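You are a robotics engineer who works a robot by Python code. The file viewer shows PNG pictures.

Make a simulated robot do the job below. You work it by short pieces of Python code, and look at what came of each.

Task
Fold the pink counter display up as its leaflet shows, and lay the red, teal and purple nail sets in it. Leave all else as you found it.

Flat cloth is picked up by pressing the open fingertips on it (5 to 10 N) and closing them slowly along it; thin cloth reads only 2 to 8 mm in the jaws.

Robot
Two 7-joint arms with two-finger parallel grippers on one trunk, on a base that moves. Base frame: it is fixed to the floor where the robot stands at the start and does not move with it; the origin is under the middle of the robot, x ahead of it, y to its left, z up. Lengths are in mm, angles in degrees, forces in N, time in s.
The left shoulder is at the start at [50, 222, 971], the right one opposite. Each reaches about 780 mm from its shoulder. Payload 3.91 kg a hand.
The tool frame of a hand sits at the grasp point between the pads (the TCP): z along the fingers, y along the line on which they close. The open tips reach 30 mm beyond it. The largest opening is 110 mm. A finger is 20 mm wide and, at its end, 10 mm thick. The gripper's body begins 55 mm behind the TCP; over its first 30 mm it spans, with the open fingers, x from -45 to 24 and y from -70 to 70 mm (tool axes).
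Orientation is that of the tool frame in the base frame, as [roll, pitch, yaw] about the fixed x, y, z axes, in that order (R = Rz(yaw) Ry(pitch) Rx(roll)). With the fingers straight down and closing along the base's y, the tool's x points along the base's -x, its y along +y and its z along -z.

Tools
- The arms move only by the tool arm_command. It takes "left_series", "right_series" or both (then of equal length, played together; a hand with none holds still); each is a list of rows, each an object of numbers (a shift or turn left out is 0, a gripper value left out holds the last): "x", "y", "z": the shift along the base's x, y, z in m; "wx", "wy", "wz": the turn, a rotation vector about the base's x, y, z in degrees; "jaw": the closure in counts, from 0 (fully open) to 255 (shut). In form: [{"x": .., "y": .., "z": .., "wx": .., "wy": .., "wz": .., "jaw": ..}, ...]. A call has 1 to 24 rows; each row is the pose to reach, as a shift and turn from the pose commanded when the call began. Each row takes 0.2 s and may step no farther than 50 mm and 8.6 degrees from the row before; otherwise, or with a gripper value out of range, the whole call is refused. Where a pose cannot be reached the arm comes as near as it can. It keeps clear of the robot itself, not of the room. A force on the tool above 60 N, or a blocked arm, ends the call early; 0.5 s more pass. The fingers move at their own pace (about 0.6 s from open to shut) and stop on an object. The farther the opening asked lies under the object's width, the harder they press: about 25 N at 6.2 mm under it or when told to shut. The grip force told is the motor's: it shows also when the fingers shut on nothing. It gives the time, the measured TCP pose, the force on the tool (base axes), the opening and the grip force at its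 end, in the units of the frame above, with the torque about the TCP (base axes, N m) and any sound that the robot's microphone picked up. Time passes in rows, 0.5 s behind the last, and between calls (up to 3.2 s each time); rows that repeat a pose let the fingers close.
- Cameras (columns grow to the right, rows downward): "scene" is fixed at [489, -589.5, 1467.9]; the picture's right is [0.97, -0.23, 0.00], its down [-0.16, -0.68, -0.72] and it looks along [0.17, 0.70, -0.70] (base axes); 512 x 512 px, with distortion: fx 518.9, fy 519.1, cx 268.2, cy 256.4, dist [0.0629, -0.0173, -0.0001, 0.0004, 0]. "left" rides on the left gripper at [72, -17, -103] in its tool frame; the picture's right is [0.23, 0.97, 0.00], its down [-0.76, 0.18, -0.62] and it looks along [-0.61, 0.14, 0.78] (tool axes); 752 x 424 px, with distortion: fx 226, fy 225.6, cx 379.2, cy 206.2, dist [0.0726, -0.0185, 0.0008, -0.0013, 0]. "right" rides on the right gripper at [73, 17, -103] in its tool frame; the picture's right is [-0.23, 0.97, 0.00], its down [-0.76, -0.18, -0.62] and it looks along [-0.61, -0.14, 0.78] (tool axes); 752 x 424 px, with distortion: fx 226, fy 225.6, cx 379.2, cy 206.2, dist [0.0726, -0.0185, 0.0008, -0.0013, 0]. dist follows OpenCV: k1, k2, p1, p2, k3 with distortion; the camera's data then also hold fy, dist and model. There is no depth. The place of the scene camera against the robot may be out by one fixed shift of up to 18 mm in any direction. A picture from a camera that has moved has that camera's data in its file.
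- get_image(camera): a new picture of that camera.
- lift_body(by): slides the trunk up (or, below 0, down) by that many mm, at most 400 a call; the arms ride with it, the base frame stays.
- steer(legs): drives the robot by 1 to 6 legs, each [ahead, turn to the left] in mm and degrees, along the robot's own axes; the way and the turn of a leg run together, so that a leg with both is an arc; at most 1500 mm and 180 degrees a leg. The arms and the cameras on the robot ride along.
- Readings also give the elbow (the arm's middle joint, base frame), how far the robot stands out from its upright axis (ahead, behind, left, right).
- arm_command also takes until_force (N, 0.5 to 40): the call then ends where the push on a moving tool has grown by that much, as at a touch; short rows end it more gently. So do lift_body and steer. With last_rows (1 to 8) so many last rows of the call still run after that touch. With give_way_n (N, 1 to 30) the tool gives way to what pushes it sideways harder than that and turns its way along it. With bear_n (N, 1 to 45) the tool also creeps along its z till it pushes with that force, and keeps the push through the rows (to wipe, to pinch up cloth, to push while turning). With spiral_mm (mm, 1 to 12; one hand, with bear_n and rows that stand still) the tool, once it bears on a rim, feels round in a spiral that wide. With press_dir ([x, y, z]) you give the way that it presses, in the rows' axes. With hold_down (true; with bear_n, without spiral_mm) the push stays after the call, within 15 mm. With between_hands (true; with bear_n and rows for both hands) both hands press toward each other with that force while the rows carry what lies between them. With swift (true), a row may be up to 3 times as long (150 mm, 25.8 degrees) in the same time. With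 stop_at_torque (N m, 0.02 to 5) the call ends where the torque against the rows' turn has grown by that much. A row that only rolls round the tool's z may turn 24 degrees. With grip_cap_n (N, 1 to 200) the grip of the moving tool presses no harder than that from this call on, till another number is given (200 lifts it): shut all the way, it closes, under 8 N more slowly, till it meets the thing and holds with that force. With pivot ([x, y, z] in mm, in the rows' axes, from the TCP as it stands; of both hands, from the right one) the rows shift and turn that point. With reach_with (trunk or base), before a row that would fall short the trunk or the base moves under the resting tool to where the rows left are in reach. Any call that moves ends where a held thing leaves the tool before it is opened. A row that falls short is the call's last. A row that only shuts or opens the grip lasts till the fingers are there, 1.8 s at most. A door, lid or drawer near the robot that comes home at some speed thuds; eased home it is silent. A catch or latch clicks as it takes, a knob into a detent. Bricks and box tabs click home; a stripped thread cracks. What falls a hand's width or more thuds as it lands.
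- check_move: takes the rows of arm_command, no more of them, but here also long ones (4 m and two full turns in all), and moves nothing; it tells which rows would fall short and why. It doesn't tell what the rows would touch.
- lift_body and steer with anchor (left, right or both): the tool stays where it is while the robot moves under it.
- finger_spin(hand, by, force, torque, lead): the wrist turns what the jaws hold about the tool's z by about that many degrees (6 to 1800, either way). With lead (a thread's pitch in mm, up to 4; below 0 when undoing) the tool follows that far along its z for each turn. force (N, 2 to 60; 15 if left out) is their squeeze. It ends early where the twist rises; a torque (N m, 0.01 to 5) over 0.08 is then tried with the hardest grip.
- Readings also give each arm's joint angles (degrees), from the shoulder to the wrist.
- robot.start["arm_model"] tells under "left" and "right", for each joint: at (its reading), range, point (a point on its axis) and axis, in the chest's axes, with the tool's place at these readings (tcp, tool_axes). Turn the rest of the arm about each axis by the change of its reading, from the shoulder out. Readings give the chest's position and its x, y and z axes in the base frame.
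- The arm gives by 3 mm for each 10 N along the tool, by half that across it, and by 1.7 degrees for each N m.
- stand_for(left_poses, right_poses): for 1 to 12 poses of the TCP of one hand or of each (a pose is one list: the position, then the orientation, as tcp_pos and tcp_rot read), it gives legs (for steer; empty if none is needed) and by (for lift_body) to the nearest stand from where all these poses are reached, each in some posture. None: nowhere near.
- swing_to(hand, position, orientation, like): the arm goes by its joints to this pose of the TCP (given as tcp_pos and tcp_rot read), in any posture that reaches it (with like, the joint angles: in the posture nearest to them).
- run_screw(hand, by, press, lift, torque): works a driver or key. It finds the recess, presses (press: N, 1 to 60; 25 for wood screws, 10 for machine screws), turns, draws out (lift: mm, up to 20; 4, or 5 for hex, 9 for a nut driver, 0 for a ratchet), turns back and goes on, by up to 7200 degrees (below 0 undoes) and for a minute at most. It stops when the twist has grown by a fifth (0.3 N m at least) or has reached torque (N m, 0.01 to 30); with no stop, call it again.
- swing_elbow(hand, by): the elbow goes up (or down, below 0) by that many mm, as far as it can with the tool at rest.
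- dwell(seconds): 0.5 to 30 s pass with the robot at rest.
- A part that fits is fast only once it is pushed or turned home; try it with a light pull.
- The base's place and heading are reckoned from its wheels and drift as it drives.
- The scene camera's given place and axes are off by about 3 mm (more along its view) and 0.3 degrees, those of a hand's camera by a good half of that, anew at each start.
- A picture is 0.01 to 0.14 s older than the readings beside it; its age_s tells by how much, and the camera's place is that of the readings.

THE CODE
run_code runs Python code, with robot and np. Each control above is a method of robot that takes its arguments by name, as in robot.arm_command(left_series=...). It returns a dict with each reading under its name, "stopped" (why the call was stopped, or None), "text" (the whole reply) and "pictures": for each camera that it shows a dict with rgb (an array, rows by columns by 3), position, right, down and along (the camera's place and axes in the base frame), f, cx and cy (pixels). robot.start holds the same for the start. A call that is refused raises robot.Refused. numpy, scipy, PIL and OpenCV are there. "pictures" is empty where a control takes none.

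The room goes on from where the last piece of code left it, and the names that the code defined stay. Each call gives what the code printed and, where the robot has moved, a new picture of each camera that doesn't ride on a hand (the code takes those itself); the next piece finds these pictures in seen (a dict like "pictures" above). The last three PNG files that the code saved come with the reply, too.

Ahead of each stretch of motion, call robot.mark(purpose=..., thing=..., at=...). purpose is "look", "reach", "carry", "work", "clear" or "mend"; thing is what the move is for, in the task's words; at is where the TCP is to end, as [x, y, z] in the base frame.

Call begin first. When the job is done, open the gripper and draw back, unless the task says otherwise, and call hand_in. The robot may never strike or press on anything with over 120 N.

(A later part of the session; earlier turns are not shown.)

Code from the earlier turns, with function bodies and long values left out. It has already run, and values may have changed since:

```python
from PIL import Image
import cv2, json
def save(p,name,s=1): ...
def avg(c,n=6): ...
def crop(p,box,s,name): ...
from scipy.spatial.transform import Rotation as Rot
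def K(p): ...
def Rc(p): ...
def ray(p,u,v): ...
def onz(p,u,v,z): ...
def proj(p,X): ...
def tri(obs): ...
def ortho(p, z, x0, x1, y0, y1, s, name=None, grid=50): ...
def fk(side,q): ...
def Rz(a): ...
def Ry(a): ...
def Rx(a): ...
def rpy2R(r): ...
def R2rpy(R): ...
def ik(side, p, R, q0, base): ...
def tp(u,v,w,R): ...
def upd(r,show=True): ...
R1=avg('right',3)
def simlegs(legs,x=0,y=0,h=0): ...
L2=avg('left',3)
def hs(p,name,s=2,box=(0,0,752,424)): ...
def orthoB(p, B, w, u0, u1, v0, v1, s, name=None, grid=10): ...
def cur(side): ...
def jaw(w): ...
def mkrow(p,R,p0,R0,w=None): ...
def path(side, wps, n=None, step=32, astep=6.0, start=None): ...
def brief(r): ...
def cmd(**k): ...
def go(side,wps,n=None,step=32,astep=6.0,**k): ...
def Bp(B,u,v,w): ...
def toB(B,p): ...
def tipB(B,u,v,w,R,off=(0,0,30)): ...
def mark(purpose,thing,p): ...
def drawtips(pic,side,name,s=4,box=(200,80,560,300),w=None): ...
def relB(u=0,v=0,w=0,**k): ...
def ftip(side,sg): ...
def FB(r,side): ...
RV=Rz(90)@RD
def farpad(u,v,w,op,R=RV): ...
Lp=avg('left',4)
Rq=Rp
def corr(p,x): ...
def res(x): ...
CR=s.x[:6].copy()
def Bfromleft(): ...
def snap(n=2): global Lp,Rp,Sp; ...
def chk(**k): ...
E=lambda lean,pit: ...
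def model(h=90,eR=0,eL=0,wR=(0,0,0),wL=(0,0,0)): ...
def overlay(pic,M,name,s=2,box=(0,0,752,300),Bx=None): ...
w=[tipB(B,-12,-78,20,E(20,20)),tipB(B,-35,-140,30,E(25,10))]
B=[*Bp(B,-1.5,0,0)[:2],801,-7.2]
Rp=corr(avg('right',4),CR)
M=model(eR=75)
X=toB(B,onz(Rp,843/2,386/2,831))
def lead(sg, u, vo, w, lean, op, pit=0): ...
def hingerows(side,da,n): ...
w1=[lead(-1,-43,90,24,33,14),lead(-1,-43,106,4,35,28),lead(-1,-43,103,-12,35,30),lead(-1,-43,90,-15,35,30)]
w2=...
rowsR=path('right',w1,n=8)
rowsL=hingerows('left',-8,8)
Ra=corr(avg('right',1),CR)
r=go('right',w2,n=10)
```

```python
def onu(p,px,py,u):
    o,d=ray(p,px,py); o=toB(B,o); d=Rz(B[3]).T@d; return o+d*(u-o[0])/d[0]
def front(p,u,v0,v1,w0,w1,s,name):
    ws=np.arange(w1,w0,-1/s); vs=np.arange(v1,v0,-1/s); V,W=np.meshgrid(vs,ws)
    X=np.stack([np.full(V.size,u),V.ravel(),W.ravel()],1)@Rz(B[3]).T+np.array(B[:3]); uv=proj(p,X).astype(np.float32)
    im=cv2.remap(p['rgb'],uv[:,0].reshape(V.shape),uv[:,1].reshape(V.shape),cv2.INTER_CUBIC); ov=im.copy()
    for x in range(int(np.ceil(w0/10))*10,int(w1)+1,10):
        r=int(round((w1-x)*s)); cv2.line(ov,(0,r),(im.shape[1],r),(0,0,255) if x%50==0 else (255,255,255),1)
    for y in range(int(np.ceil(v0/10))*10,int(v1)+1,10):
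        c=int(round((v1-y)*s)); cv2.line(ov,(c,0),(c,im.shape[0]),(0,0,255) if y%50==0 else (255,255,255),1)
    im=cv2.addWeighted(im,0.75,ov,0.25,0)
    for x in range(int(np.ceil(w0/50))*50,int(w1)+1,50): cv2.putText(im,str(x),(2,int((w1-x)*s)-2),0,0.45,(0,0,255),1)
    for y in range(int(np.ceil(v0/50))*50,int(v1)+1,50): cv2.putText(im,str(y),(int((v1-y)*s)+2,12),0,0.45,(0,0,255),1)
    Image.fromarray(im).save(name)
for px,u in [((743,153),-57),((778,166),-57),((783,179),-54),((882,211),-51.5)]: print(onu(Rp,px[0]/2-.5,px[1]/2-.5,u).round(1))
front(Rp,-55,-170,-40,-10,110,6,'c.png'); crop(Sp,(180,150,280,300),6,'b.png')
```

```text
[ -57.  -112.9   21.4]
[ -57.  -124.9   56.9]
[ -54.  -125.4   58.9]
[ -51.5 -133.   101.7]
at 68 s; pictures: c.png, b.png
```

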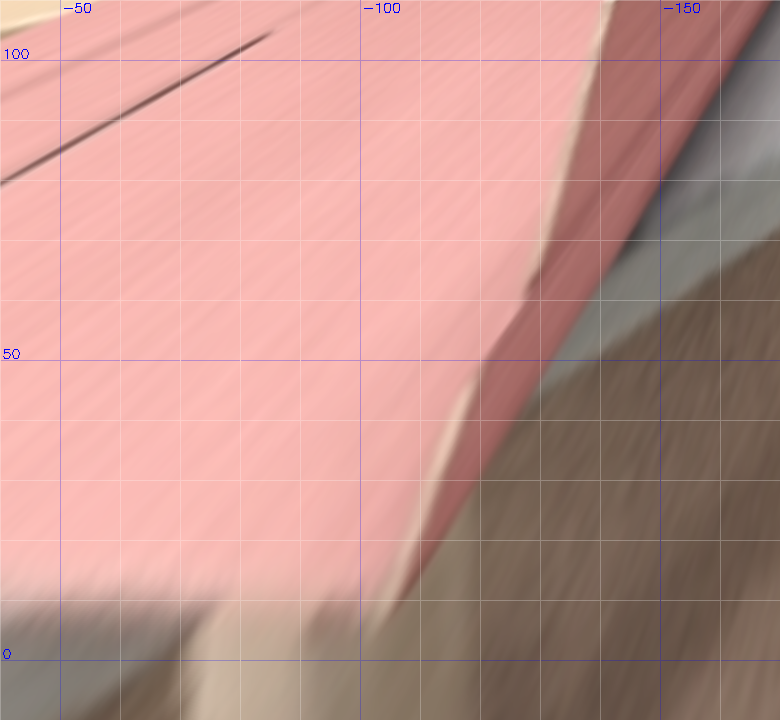

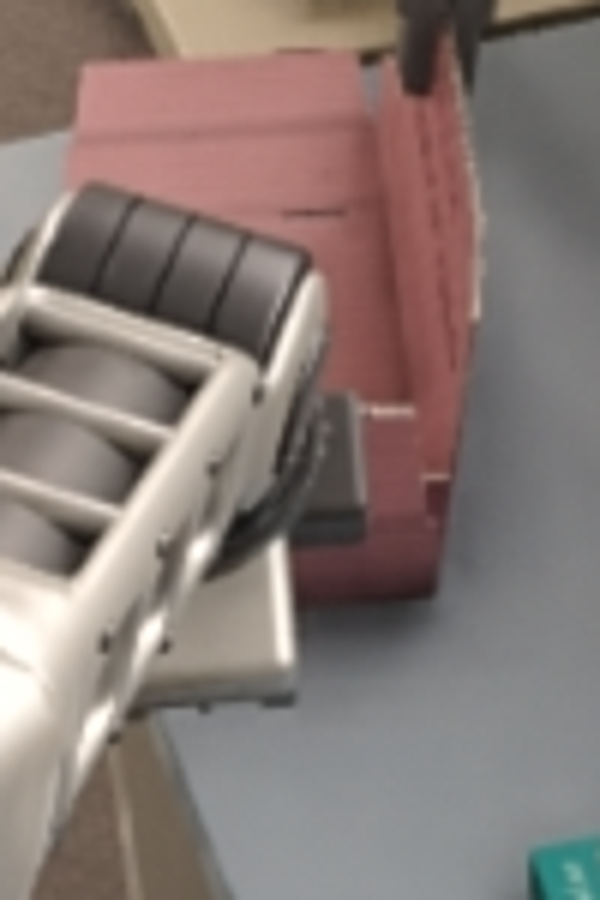

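```python
w3=[lead(-1,-10,2,76,35,30),lead(-1,-10,-15,70,35,30),lead(-1,-10,-25,58,35,30),lead(-1,-10,-28,50,33,30)]
rowsR=path('right',w3,n=10); rowsL=hingerows('left',7.5,4); rowsL+=[rowsL[-1]]*6
chk(right_series=rowsR,left_series=rowsL)
mark('work','right side of the pink counter display',w3[-1][0])
r=cmd(right_series=rowsR,left_series=rowsL);print(FB(r,'right'))
snap(); overlay(Rp,model(h=89.5,eR=90,wR=(90,45,45)),'c.png')
```

```text
t 70.3 stopped: None
  left [637.5, 234.5, 923.5] [179.2, -0.3, -97.5] F [0.7, 0.8, 4.6] T [0.0, -0.01, -0.07] w 1.4 24.9 q [94, 21, -100, 92, -86, 82, -30]
  right [548.8, 96.0, 861.6] [146.8, 0.2, 172.4] F [-0.7, 0.8, 1.3] T [0.08, -0.04, 0.02] w 31.2 0.6 q [87, 52, -113, 124, -103, 37, -96]
  >> left joints allow a turn about the tool's z of: [140.0, -200.0]
  >> right joints allow a turn about the tool's z of: [270.0, -90.0]
[-0.79  0.71  1.3 ]
at 70 s; pictures: scene, a.png, b.png, c.png
```

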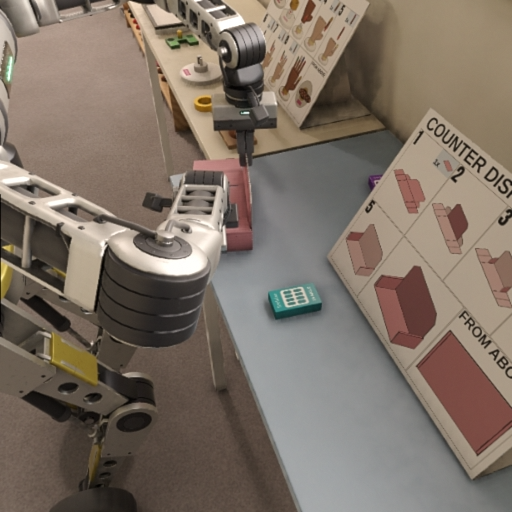

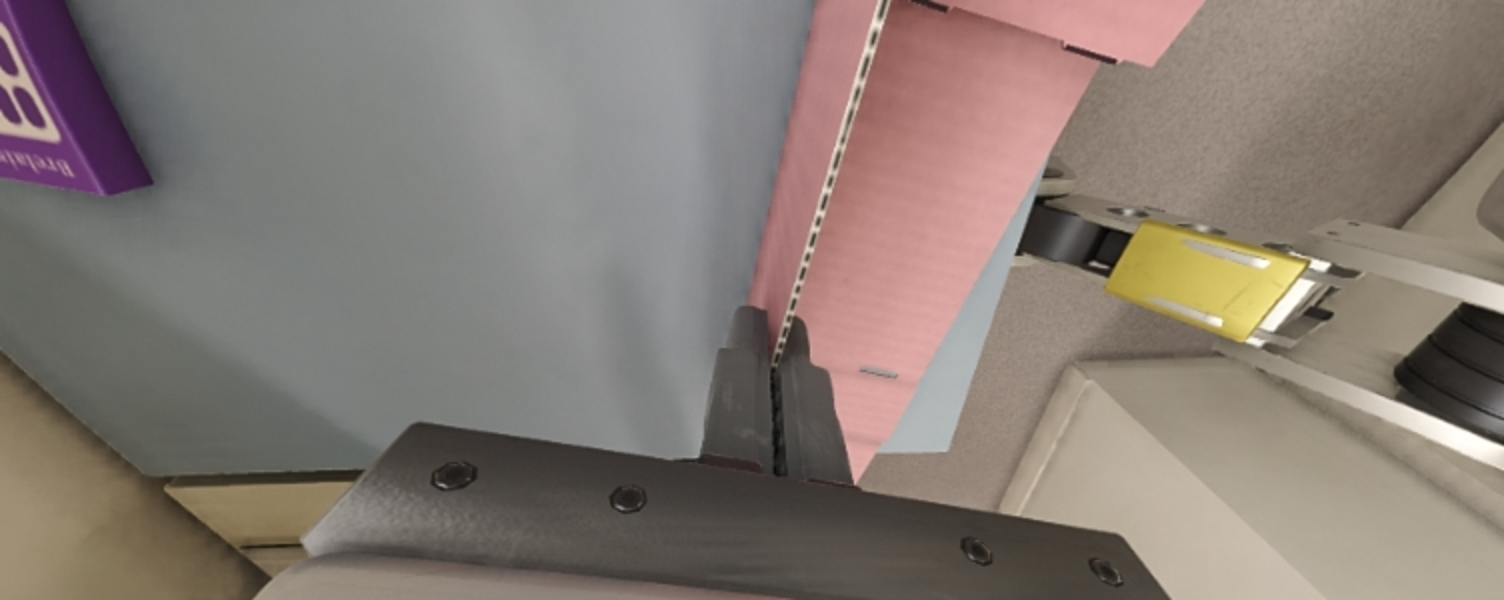

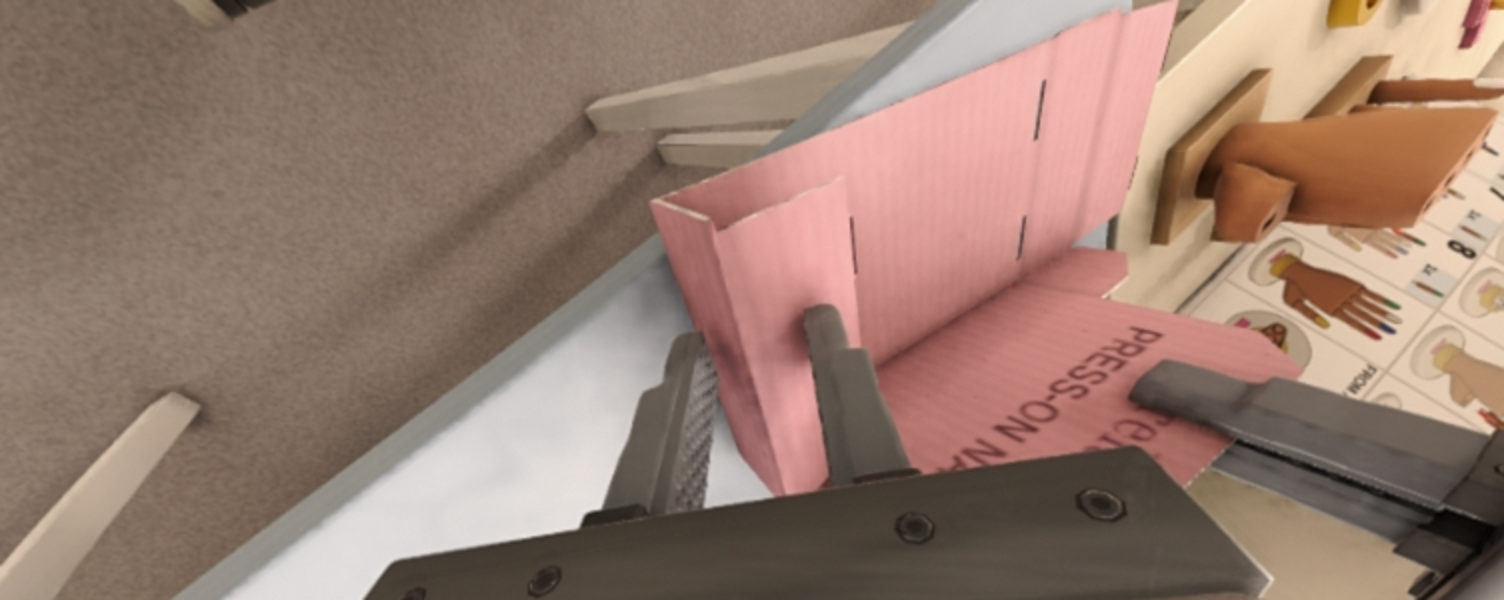

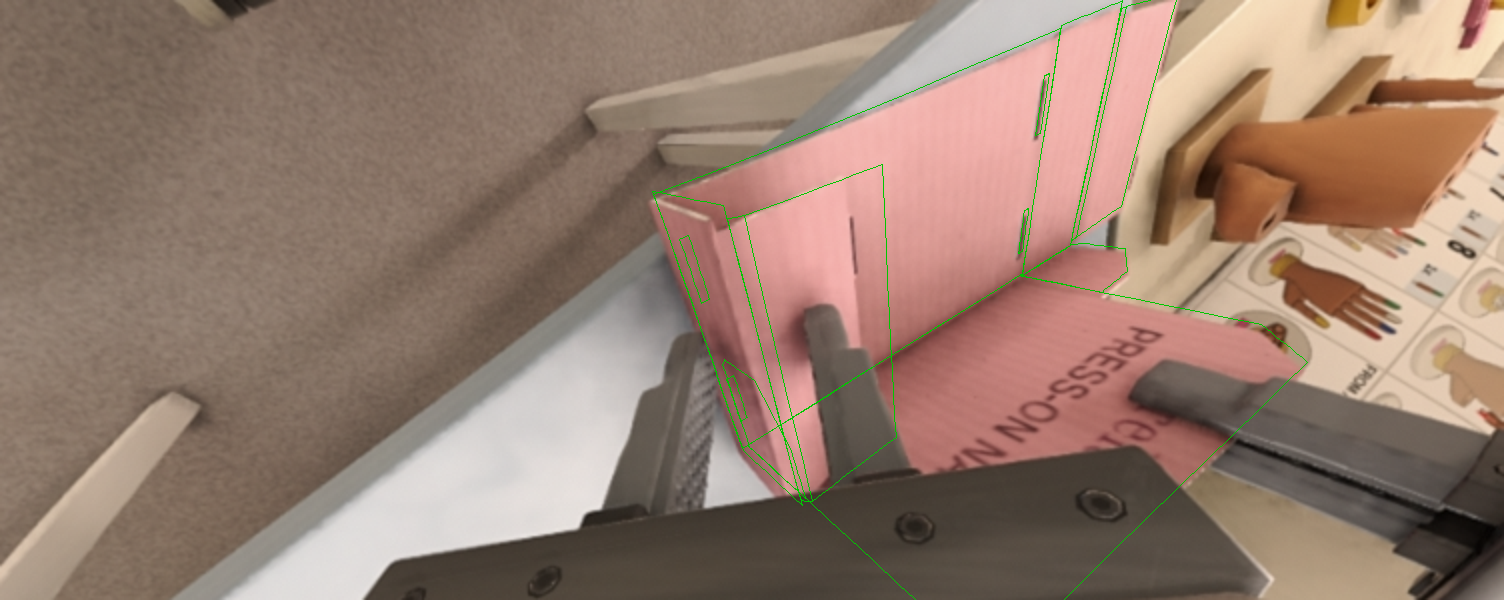

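```python
def outer(sg,u,vo,w,lean,op,pit=0):
    p,R=tipB(B,u,sg*(102+vo),w,E(-sg*lean,pit),(0,sg*op/2,30)); return p,R,op
w4=[outer(-1,-10,3.5,22,18,28),outer(-1,-10,3,13,5,25),outer(-1,-10,3,7,0,22)]
rowsR=path('right',w4,n=9); chk(right_series=rowsR)
mark('work','right side of the pink counter display',w4[-1][0])
r=cmd(right_series=rowsR);print(FB(r,'right'),ftip('right',-1))
snap(); overlay(Rp,model(h=89.5,eR=90,wR=(90,80,80)),'c.png',4,(220,30,590,270))
```

```text
t 72.4 stopped: None
  left [637.4, 234.4, 923.4] [179.2, -0.3, -97.4] F [0.5, 0.1, 4.0] T [0.11, -0.02, -0.02] w 1.4 25.2 q [93, 21, -100, 92, -86, 82, -30]
  right [551.0, 112.2, 837.7] [-179.9, 0.1, 172.5] F [0.3, 1.4, 1.6] T [0.06, -0.03, -0.03] w 22.9 0.7 q [93, 25, -116, 112, -97, 66, -82]
  >> right joints allow a turn about the tool's z of: [260.0, -90.0]
[0.12 1.43 1.6 ] [ -10.3 -105.8    6.7]
at 72 s; pictures: scene, a.png, b.png, c.png
```

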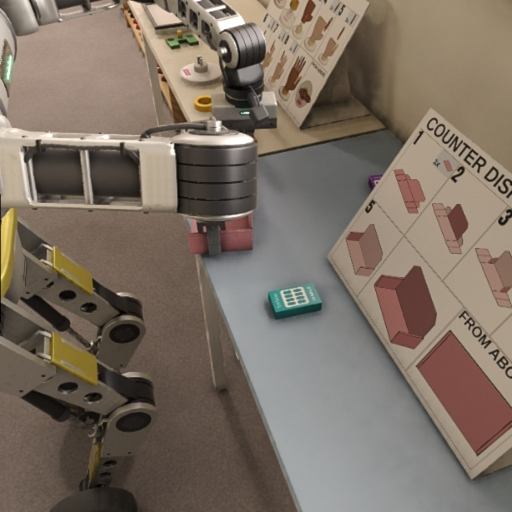

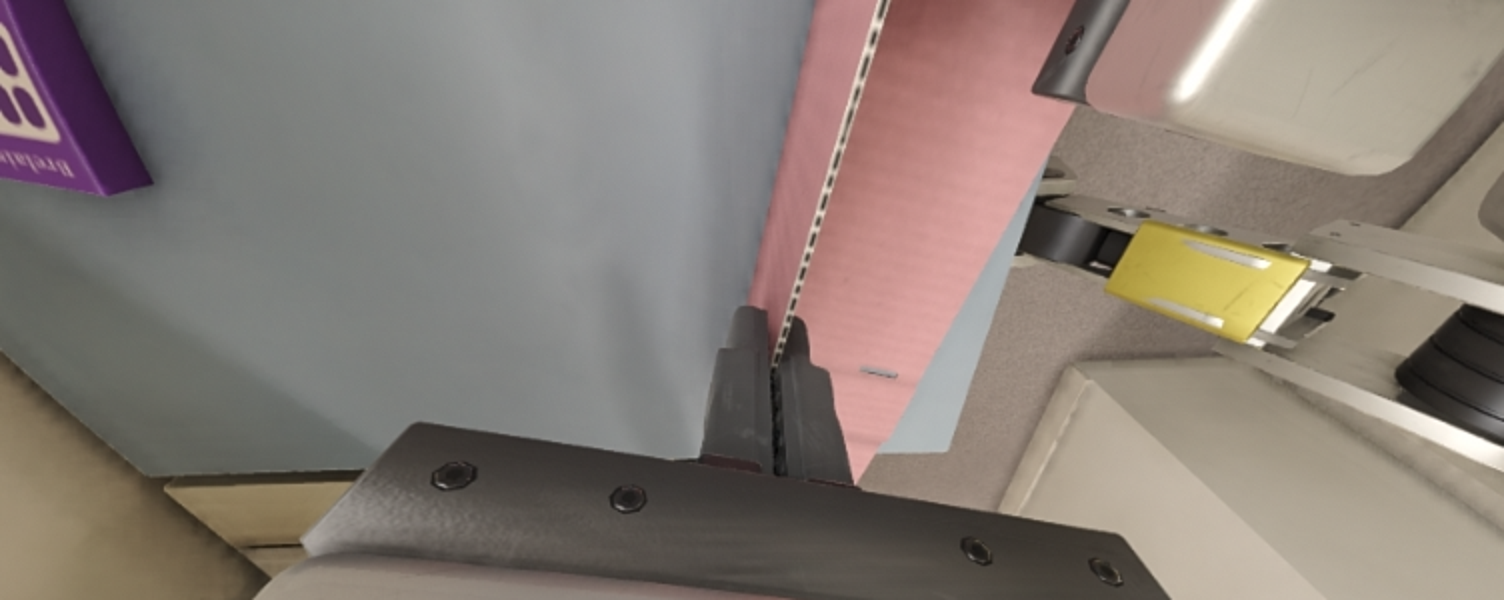

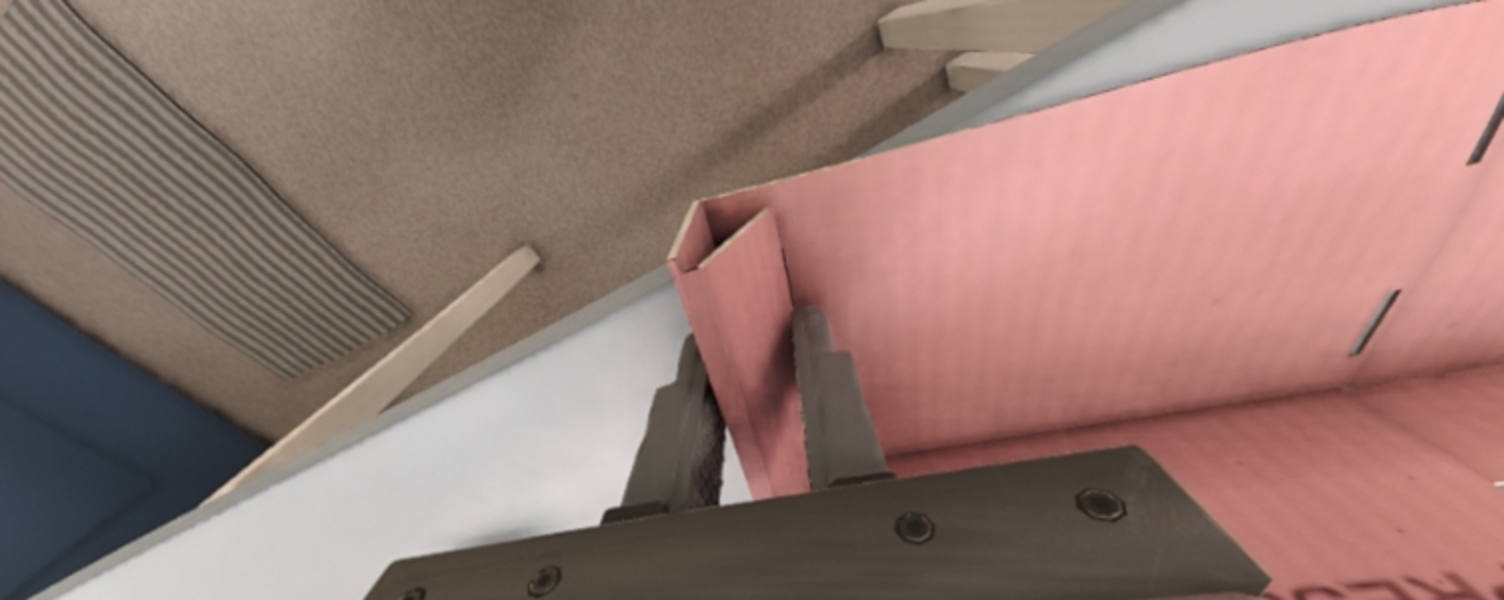

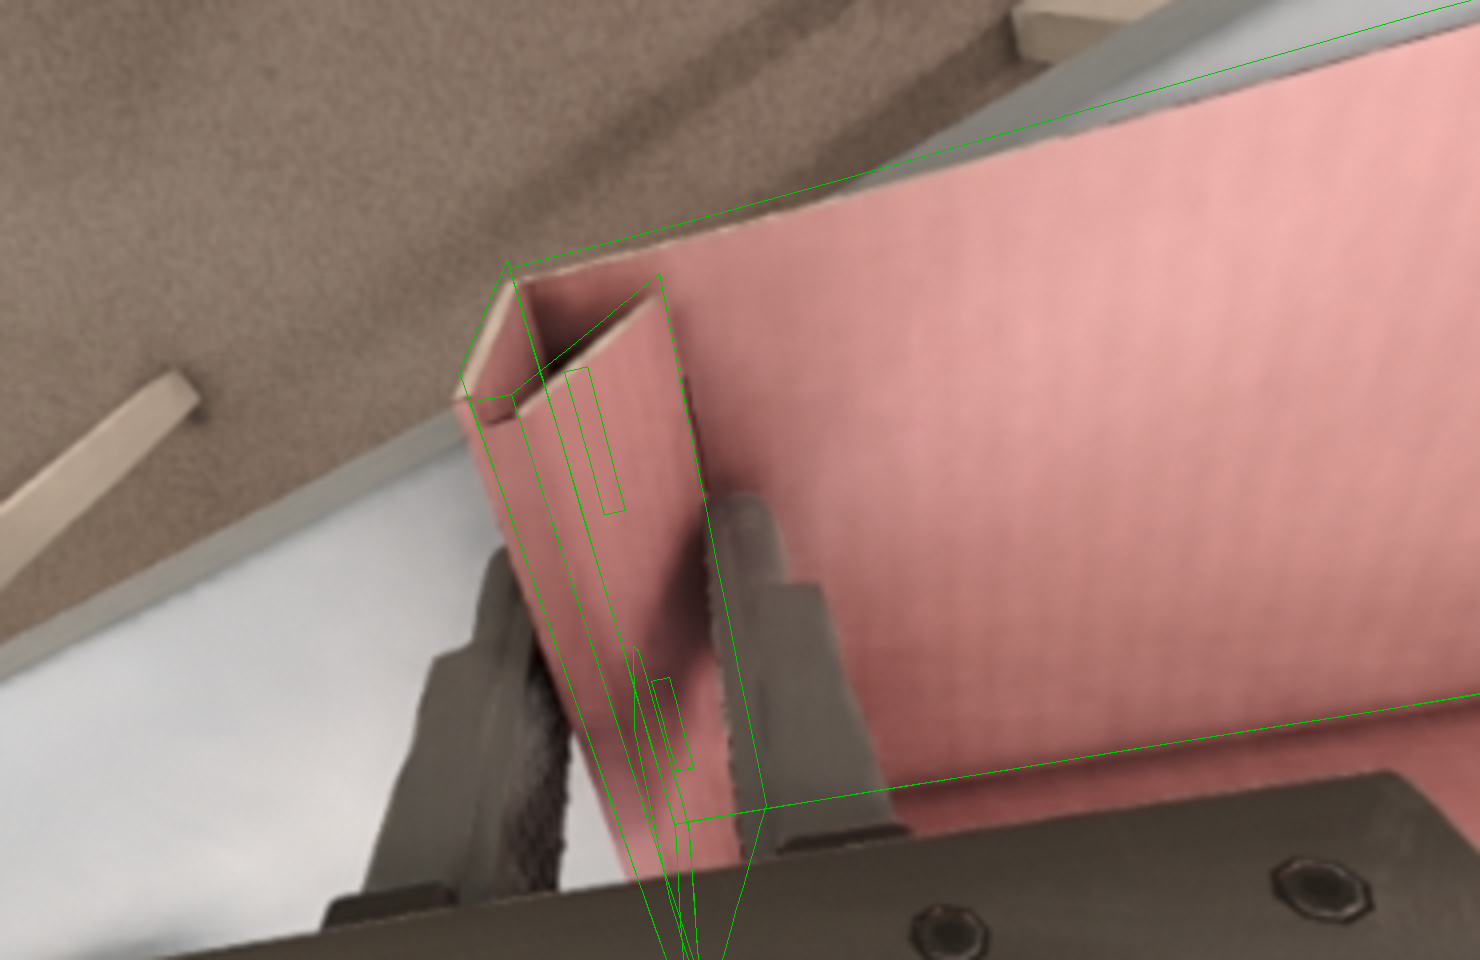

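```python
mark('work','right side of the pink counter display',cur('right')[0]+Rz(B[3])@[0,-5,-1])
rows=[relB(0,-2.5,-1,jaw=jaw(16)),relB(0,-5,-1,jaw=jaw(12)),relB(0,-5,-1,jaw=255)]
r=cmd(right_series=rows,grip_cap_n=12);print(FB(r,'right'),ftip('right',-1))
snap(); hs(Rp,'c.png',4,(220,30,590,270))
```

```text
t 74.4 stopped: None
  left [637.9, 232.4, 923.7] [179.1, -0.3, -97.4] F [-1.0, -0.6, 4.9] T [0.14, 0.06, 0.03] w 1.4 24.4 q [93, 21, -100, 92, -86, 82, -30]
  right [550.0, 106.8, 836.4] [-179.6, 0.0, 172.6] F [-0.3, -1.5, 3.0] T [-0.02, -0.02, 0.0] w 6.1 14.5 q [93, 25, -117, 113, -98, 66, -82]
  >> right joints allow a turn about the tool's z of: [260.0, -90.0]
[-0.11 -1.53  3.  ] [ -10.6 -103.1    5.4]
at 74 s; pictures: scene, a.png, b.png, c.png
```

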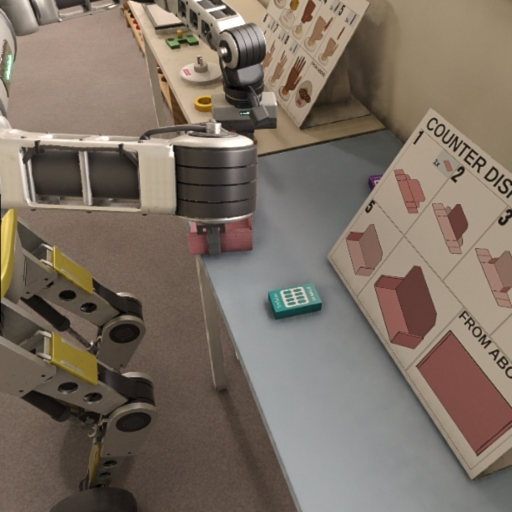

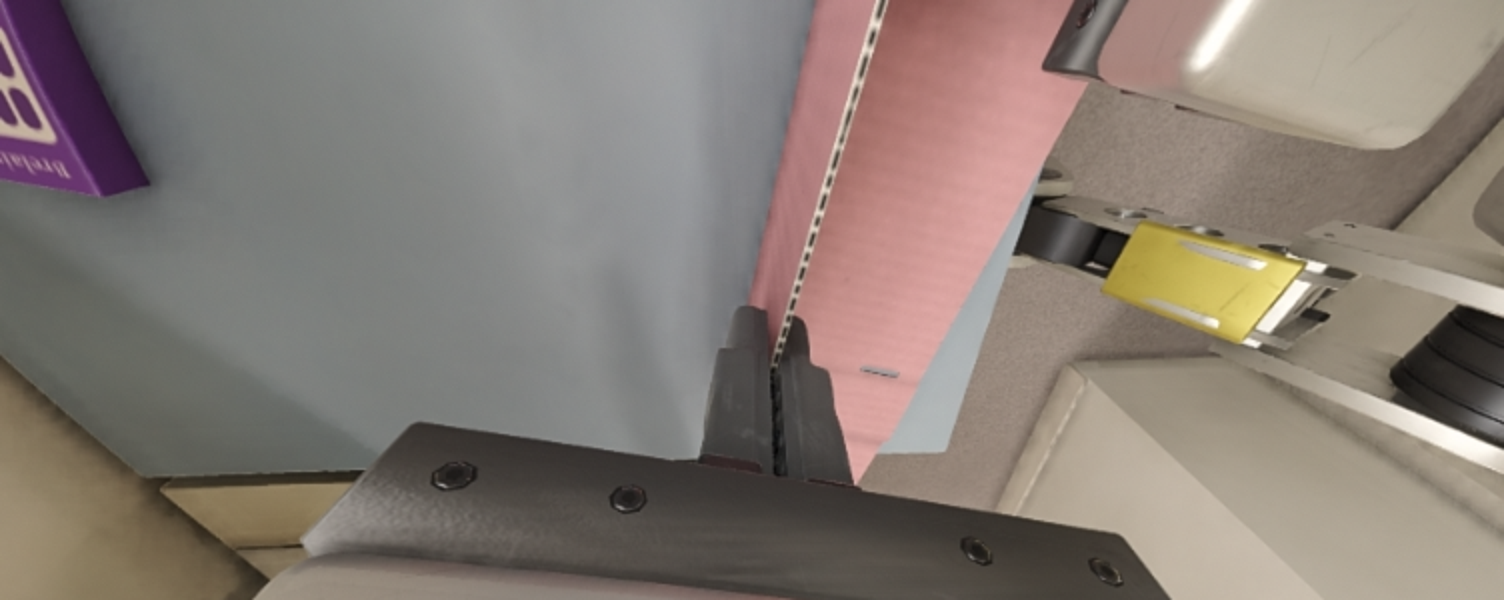

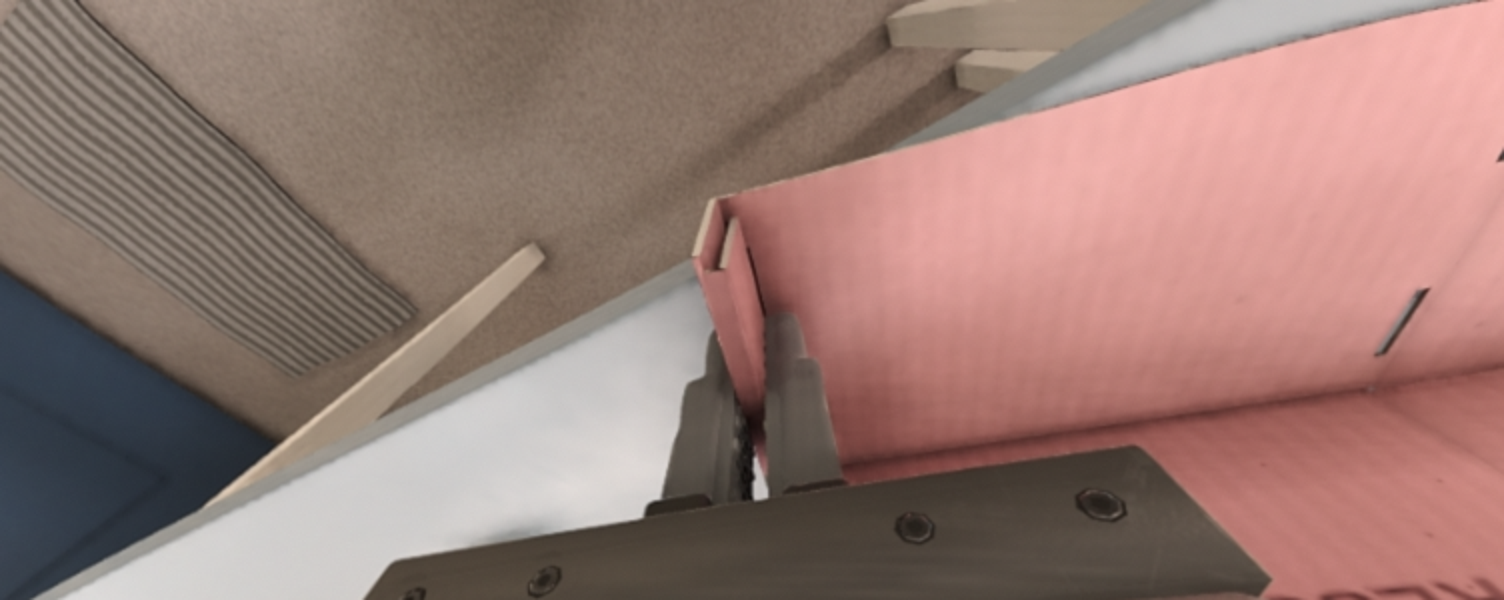

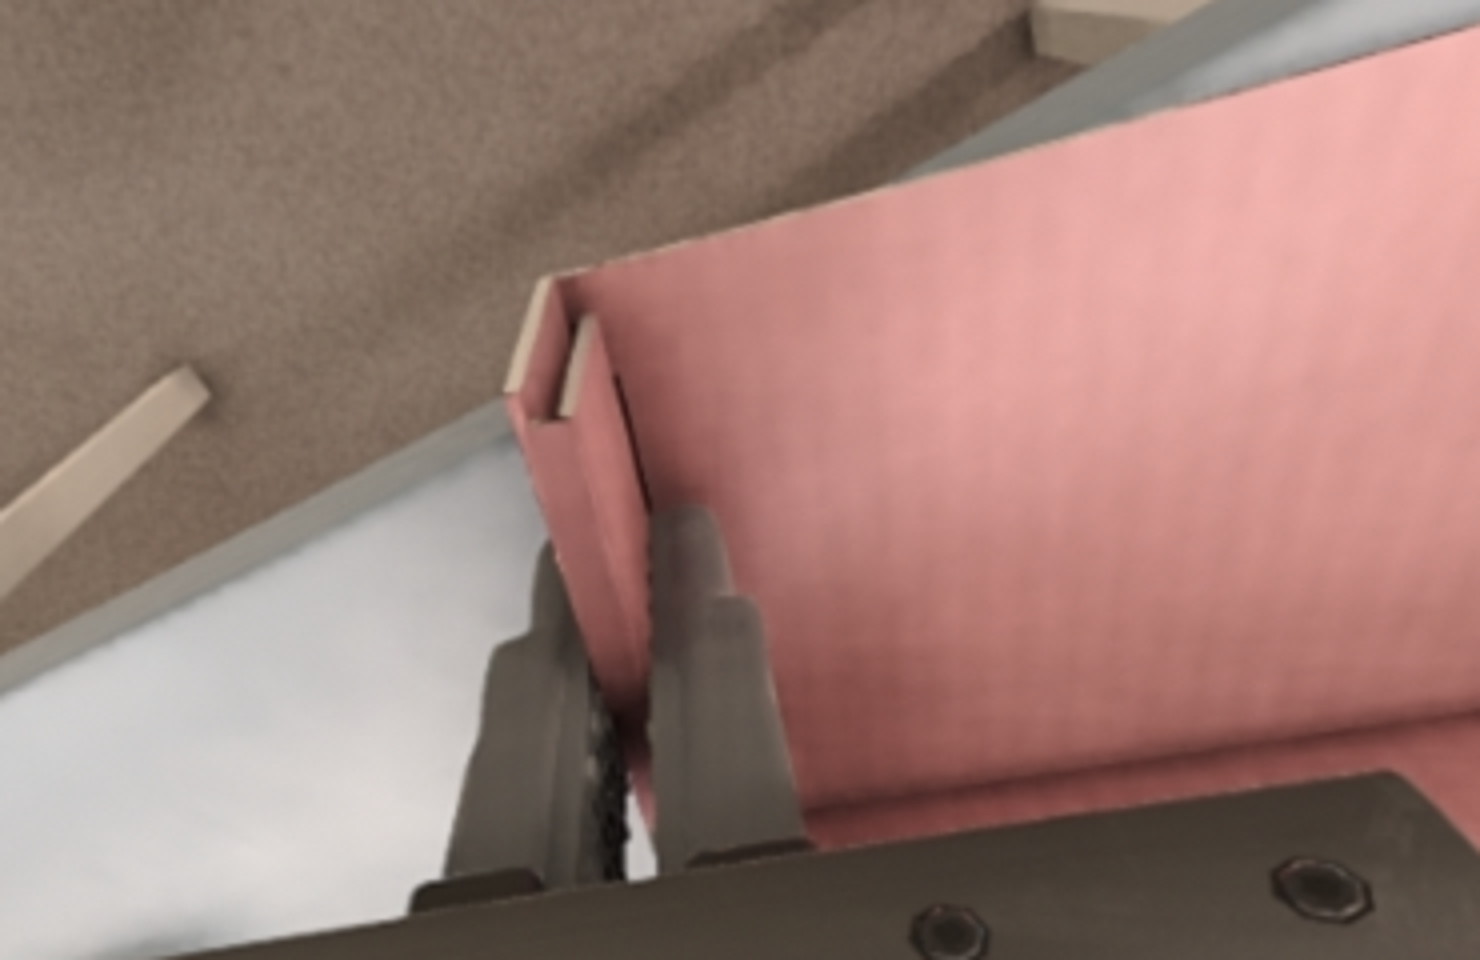

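```python
print(r['text'][-400:], [k for k in r.keys() if k not in robot.start])
mark('work','right side of the pink counter display',cur('right')[0])
r=cmd(right_series=[dict(jaw=jaw(24))]);print(FB(r,'right'),ftip('right',-1))
snap(3); hs(Rp,'c.png',8,(320,70,460,230))
```

```text
.0, 25.3, -116.6, 112.7, -97.6, 66.1, -81.7]
right_elbow: [536.0, -151.3, 1148.4]
right joints allow a turn about the tool's z of: [260.0, -90.0]
trunk travel left (down, up): [-383.0, 99.0]
robot x, y, heading: [196.3, 166.3, 2.7]
stands out: [507.0, 293.0, 372.0, 400.0]
chest position: [193.2, 163.8, 1143.2]
chest axes: [[0.999, 0.0456, 0.0005], [-0.0456, 0.999, 0.0003], [-0.0005, -0.0003, 1.0]] ["right joints allow a turn about the tool's z of"]
t 75.2 stopped: None
  left [638.0, 232.4, 923.7] [179.0, -0.2, -97.4] F [-0.2, -1.8, 4.3] T [0.12, 0.09, 0.01] w 1.4 25.0 q [93, 21, -100, 92, -86, 82, -30]
  right [549.8, 107.0, 835.8] [180.0, 0.1, 172.7] F [-0.3, -0.4, -0.3] T [0.02, -0.01, 0.0] w 24.0 0.0 q [93, 26, -117, 113, -98, 66, -82]
  >> left_mean force: [-0.5, -1.51, 4.55]
  >> right_mean force: [-0.34, -0.37, 0.05]
  >> right joints allow a turn about the tool's z of: [260.0, -90.0]
[-0.29 -0.41  0.05] [ -10.8 -111.6    4.8]
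at 75 s; pictures: scene, a.png, b.png, c.png
```

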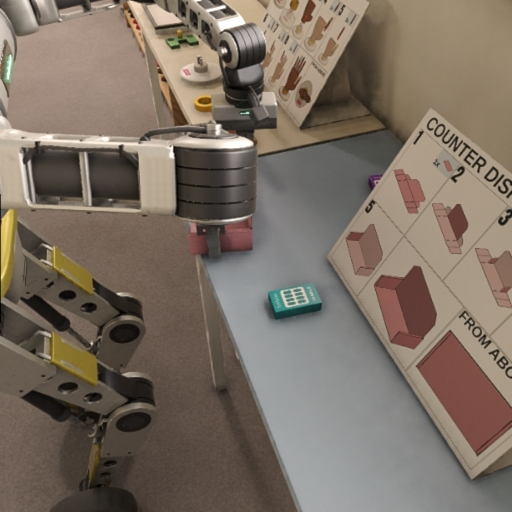

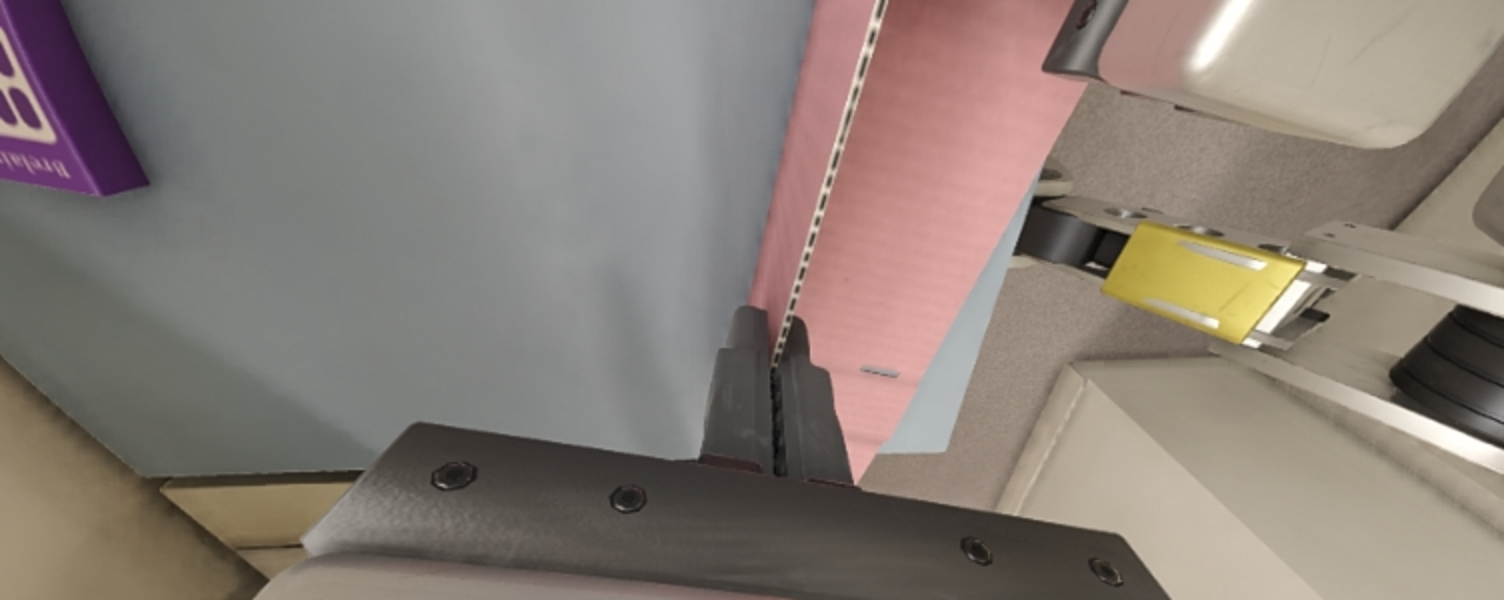

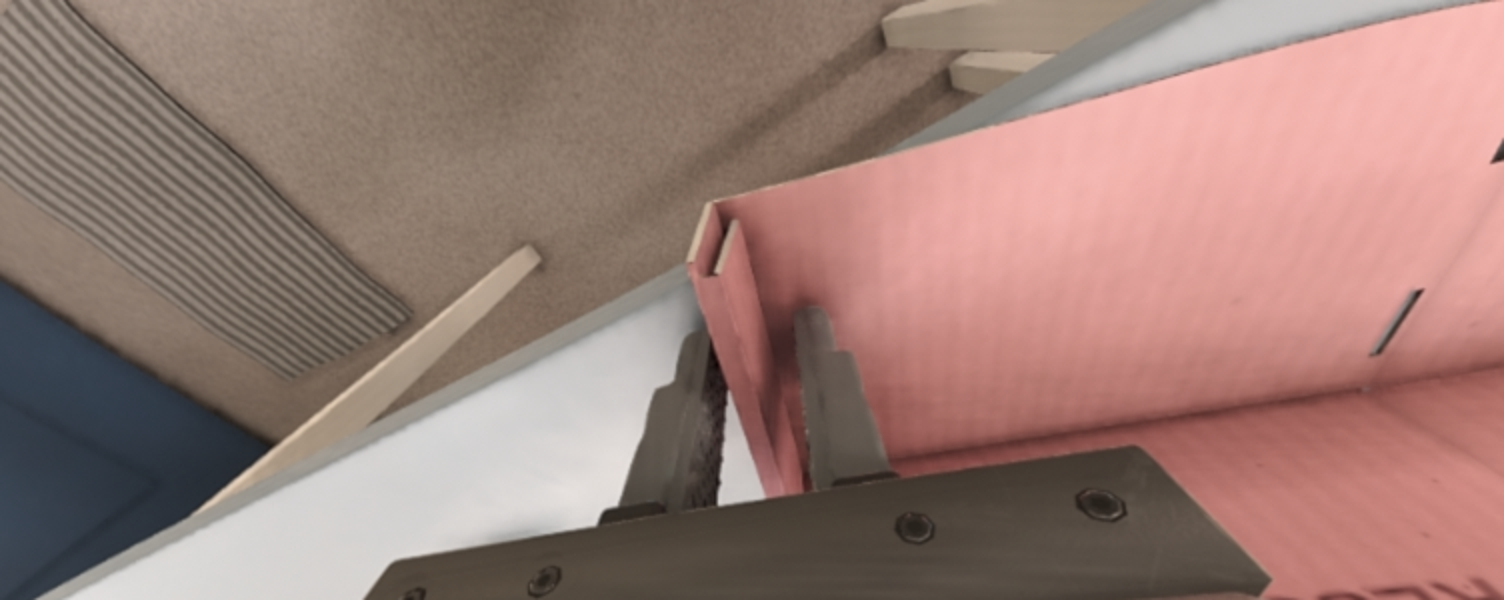

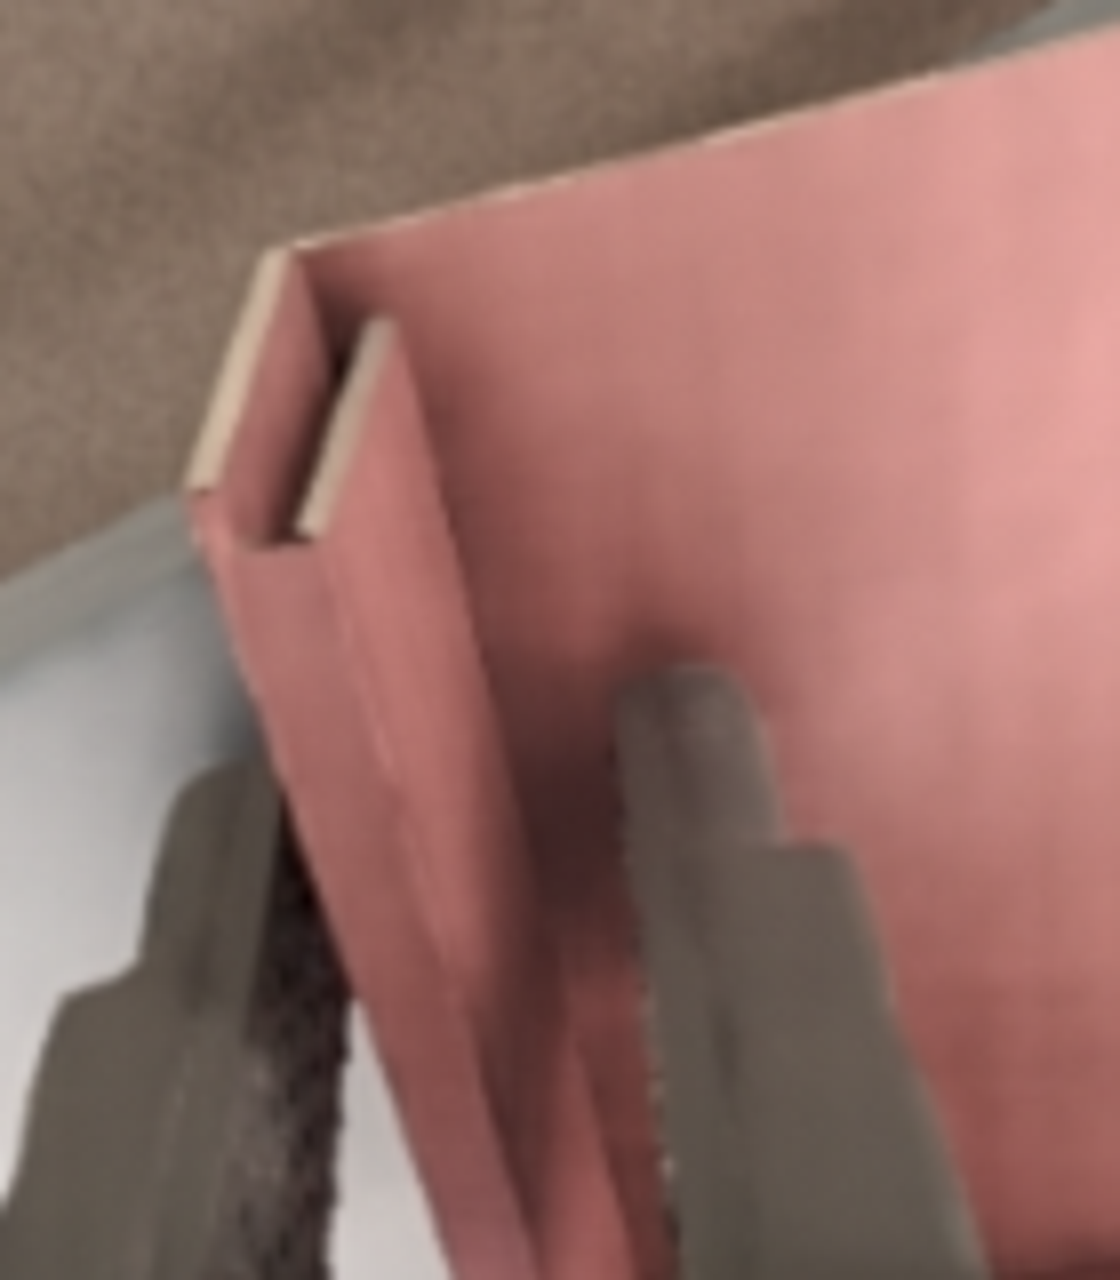

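```python
front(Rp,-54,-125,-70,-10,60,12,'c.png')
X,e=tri([(L2,874/2-.5,263/2-.5),(corr(Rq,CR),1320/2-.5,327/2-.5)]);print('thumb',X,e,toB(B,X))
X,e=tri([(L2,930/2-.5,330/2-.5),(corr(R1,CR),1305/2-.5,400/2-.5)]);print('palm top',X,e,toB(B,X))
mark('work','right side of the pink counter display',cur('right')[0])
r=cmd(right_series=[dict(jaw=255)],grip_cap_n=16)
r=cmd(right_series=[{},{},{}],bear_n=7,hold_down=True)
Rp=corr(avg('right',3),CR);orthoB(Rp,B,2,-80,80,-130,220,4,'a.png');
```

```text
thumb [669.6 424.  862.9] [np.float64(0.6), np.float64(0.6)] [ 68.31438754 229.89202637  61.9       ]
palm top [656.9 442.  923.6] [np.float64(2.2), np.float64(2.2)] [ 53.45853263 246.15835893 122.6       ]
t 76.6 stopped: None
  left [638.1, 232.9, 923.7] [179.1, -0.2, -97.4] F [-0.1, -1.1, 4.7] T [0.09, 0.07, -0.01] w 1.4 24.9 q [93, 21, -100, 92, -86, 82, -30]
  right [550.0, 106.6, 836.0] [179.9, 0.1, 172.7] F [0.8, 0.2, -0.1] T [0.01, 0.03, -0.04] w 6.1 15.3 q [93, 26, -117, 113, -98, 66, -82]
  >> left_mean force: [-0.39, -0.96, 4.95]
  >> right_mean force: [-0.16, -0.46, 0.06]
  >> right joints allow a turn about the tool's z of: [260.0, -90.0]
t 77.4 stopped: None
  left [637.9, 232.9, 923.7] [179.2, -0.2, -97.4] F [0.5, -0.4, 5.6] T [0.1, 0.08, 0.0] w 1.4 25.4 q [93, 21, -100, 92, -86, 82, -30]
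  right [550.0, 106.6, 835.9] [-179.9, 0.1, 172.8] F [-0.5, -0.9, 9.0] T [-0.04, 0.08, 0.0] w 6.2 15.8 q [93, 26, -117, 113, -98, 66, -82]
  >> left_mean force: [-0.04, -0.32, 4.51]
  >> right_mean force: [-0.78, -0.9, 6.14]
  >> right_still pressing with: 7
  >> right joints allow a turn about the tool's z of: [260.0, -90.0]
at 77 s; pictures: scene, c.png, a.png
```

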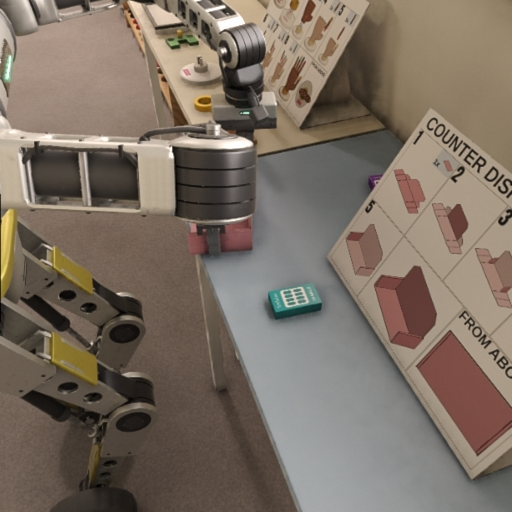

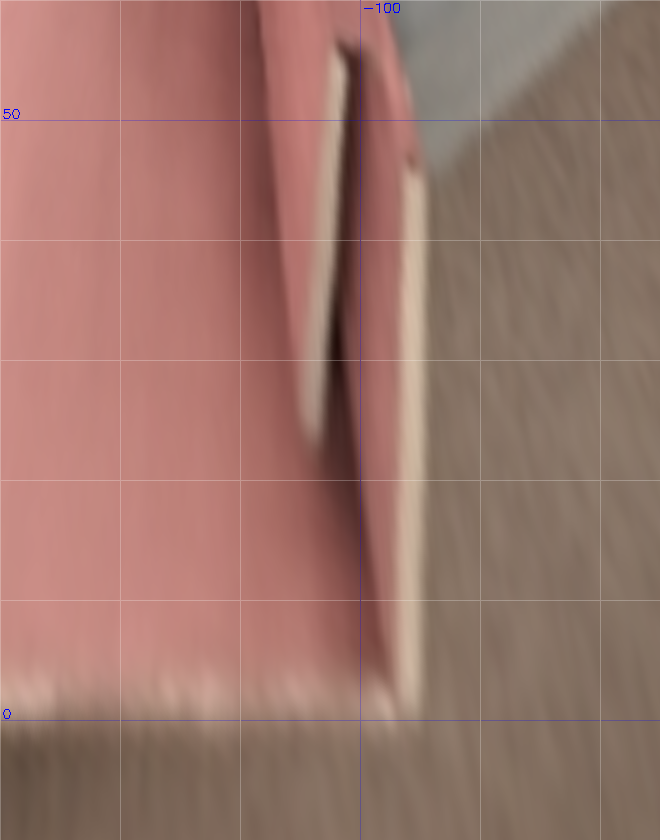

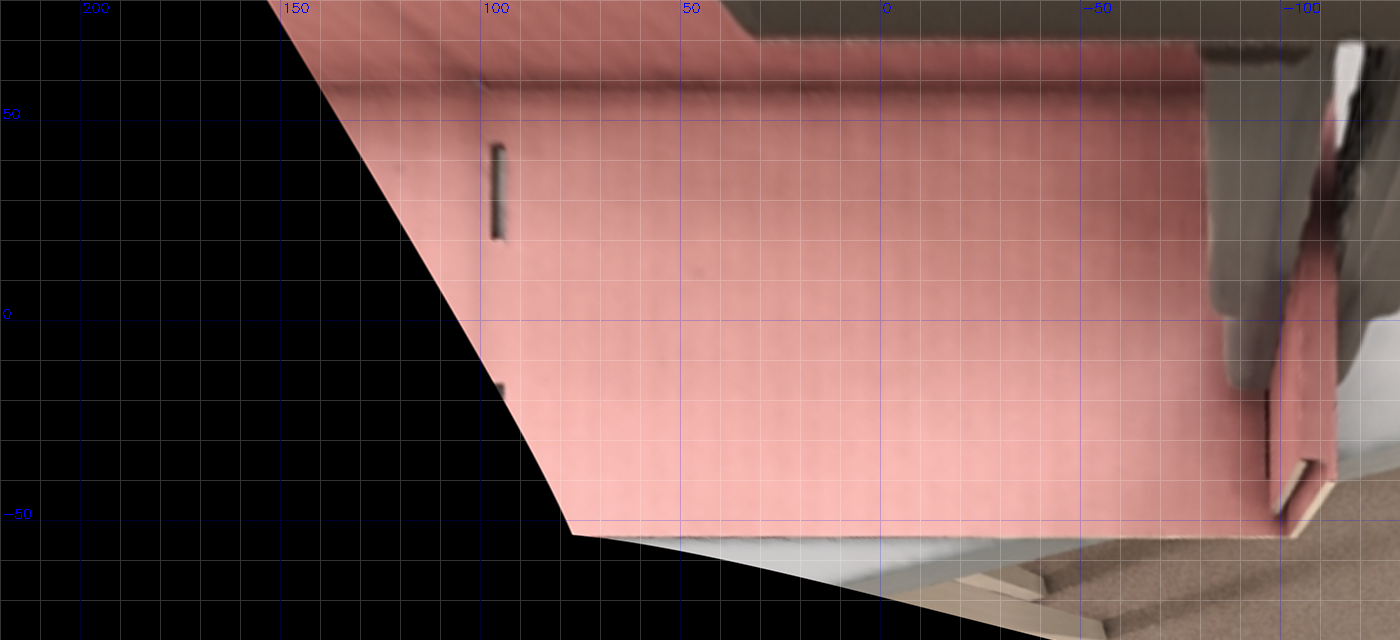

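```python
B=[*Bp(B,2,-1,0)[:2],801,-7.4]
pl,Rl=cur('left')
w1=[(*tipB(B,60,44,100,RV),40),(*tipB(B,68,75,132,Rz(-15)@RV),40),(*tipB(B,82,125,125,Rz(35)@E(-6,4)),10),(*tipB(B,90,140,62,E(-12,8)),0)]
rows=[dict(jaw=jaw(40))]+path('left',w1,n=16,astep=7.5)
for q in rows[1:4]: q['jaw']=jaw(40)
chk(left_series=rows)
print([round(np.linalg.norm([a[k]-b[k] for k in('wx','wy','wz')]),1) for a,b in zip(rows[1:],rows[2:])])
mark('reach','left ear of the pink counter display',tipB(B,86,138,16,E(-12,8))[0])
r=cmd(left_series=rows)
snap(); overlay(Lp,model(h=82,eR=90,wR=(90,90,90)),'c.png')
```

```text
[np.float64(0.5), np.float64(3.5), np.float64(8.8), np.float64(7.2), np.float64(6.9), np.float64(7.0), np.float64(7.0), np.float64(7.0), np.float64(7.0), np.float64(6.9), np.float64(6.9), np.float64(7.0), np.float64(7.0), np.float64(5.6), np.float64(2.8)]
Traceback (most recent call last):
  File "code44", line 10, in <module>
    r=cmd(left_series=rows)
  File "code11", line 31, in cmd
    r=upd(robot.arm_command(**k),False); brief(r); return r
          ~~~~~~~~~~~~~~~~~^^^^^
Refused: row 5 steps farther than a row can; nothing moved
at 77 s; pictures: scene
```

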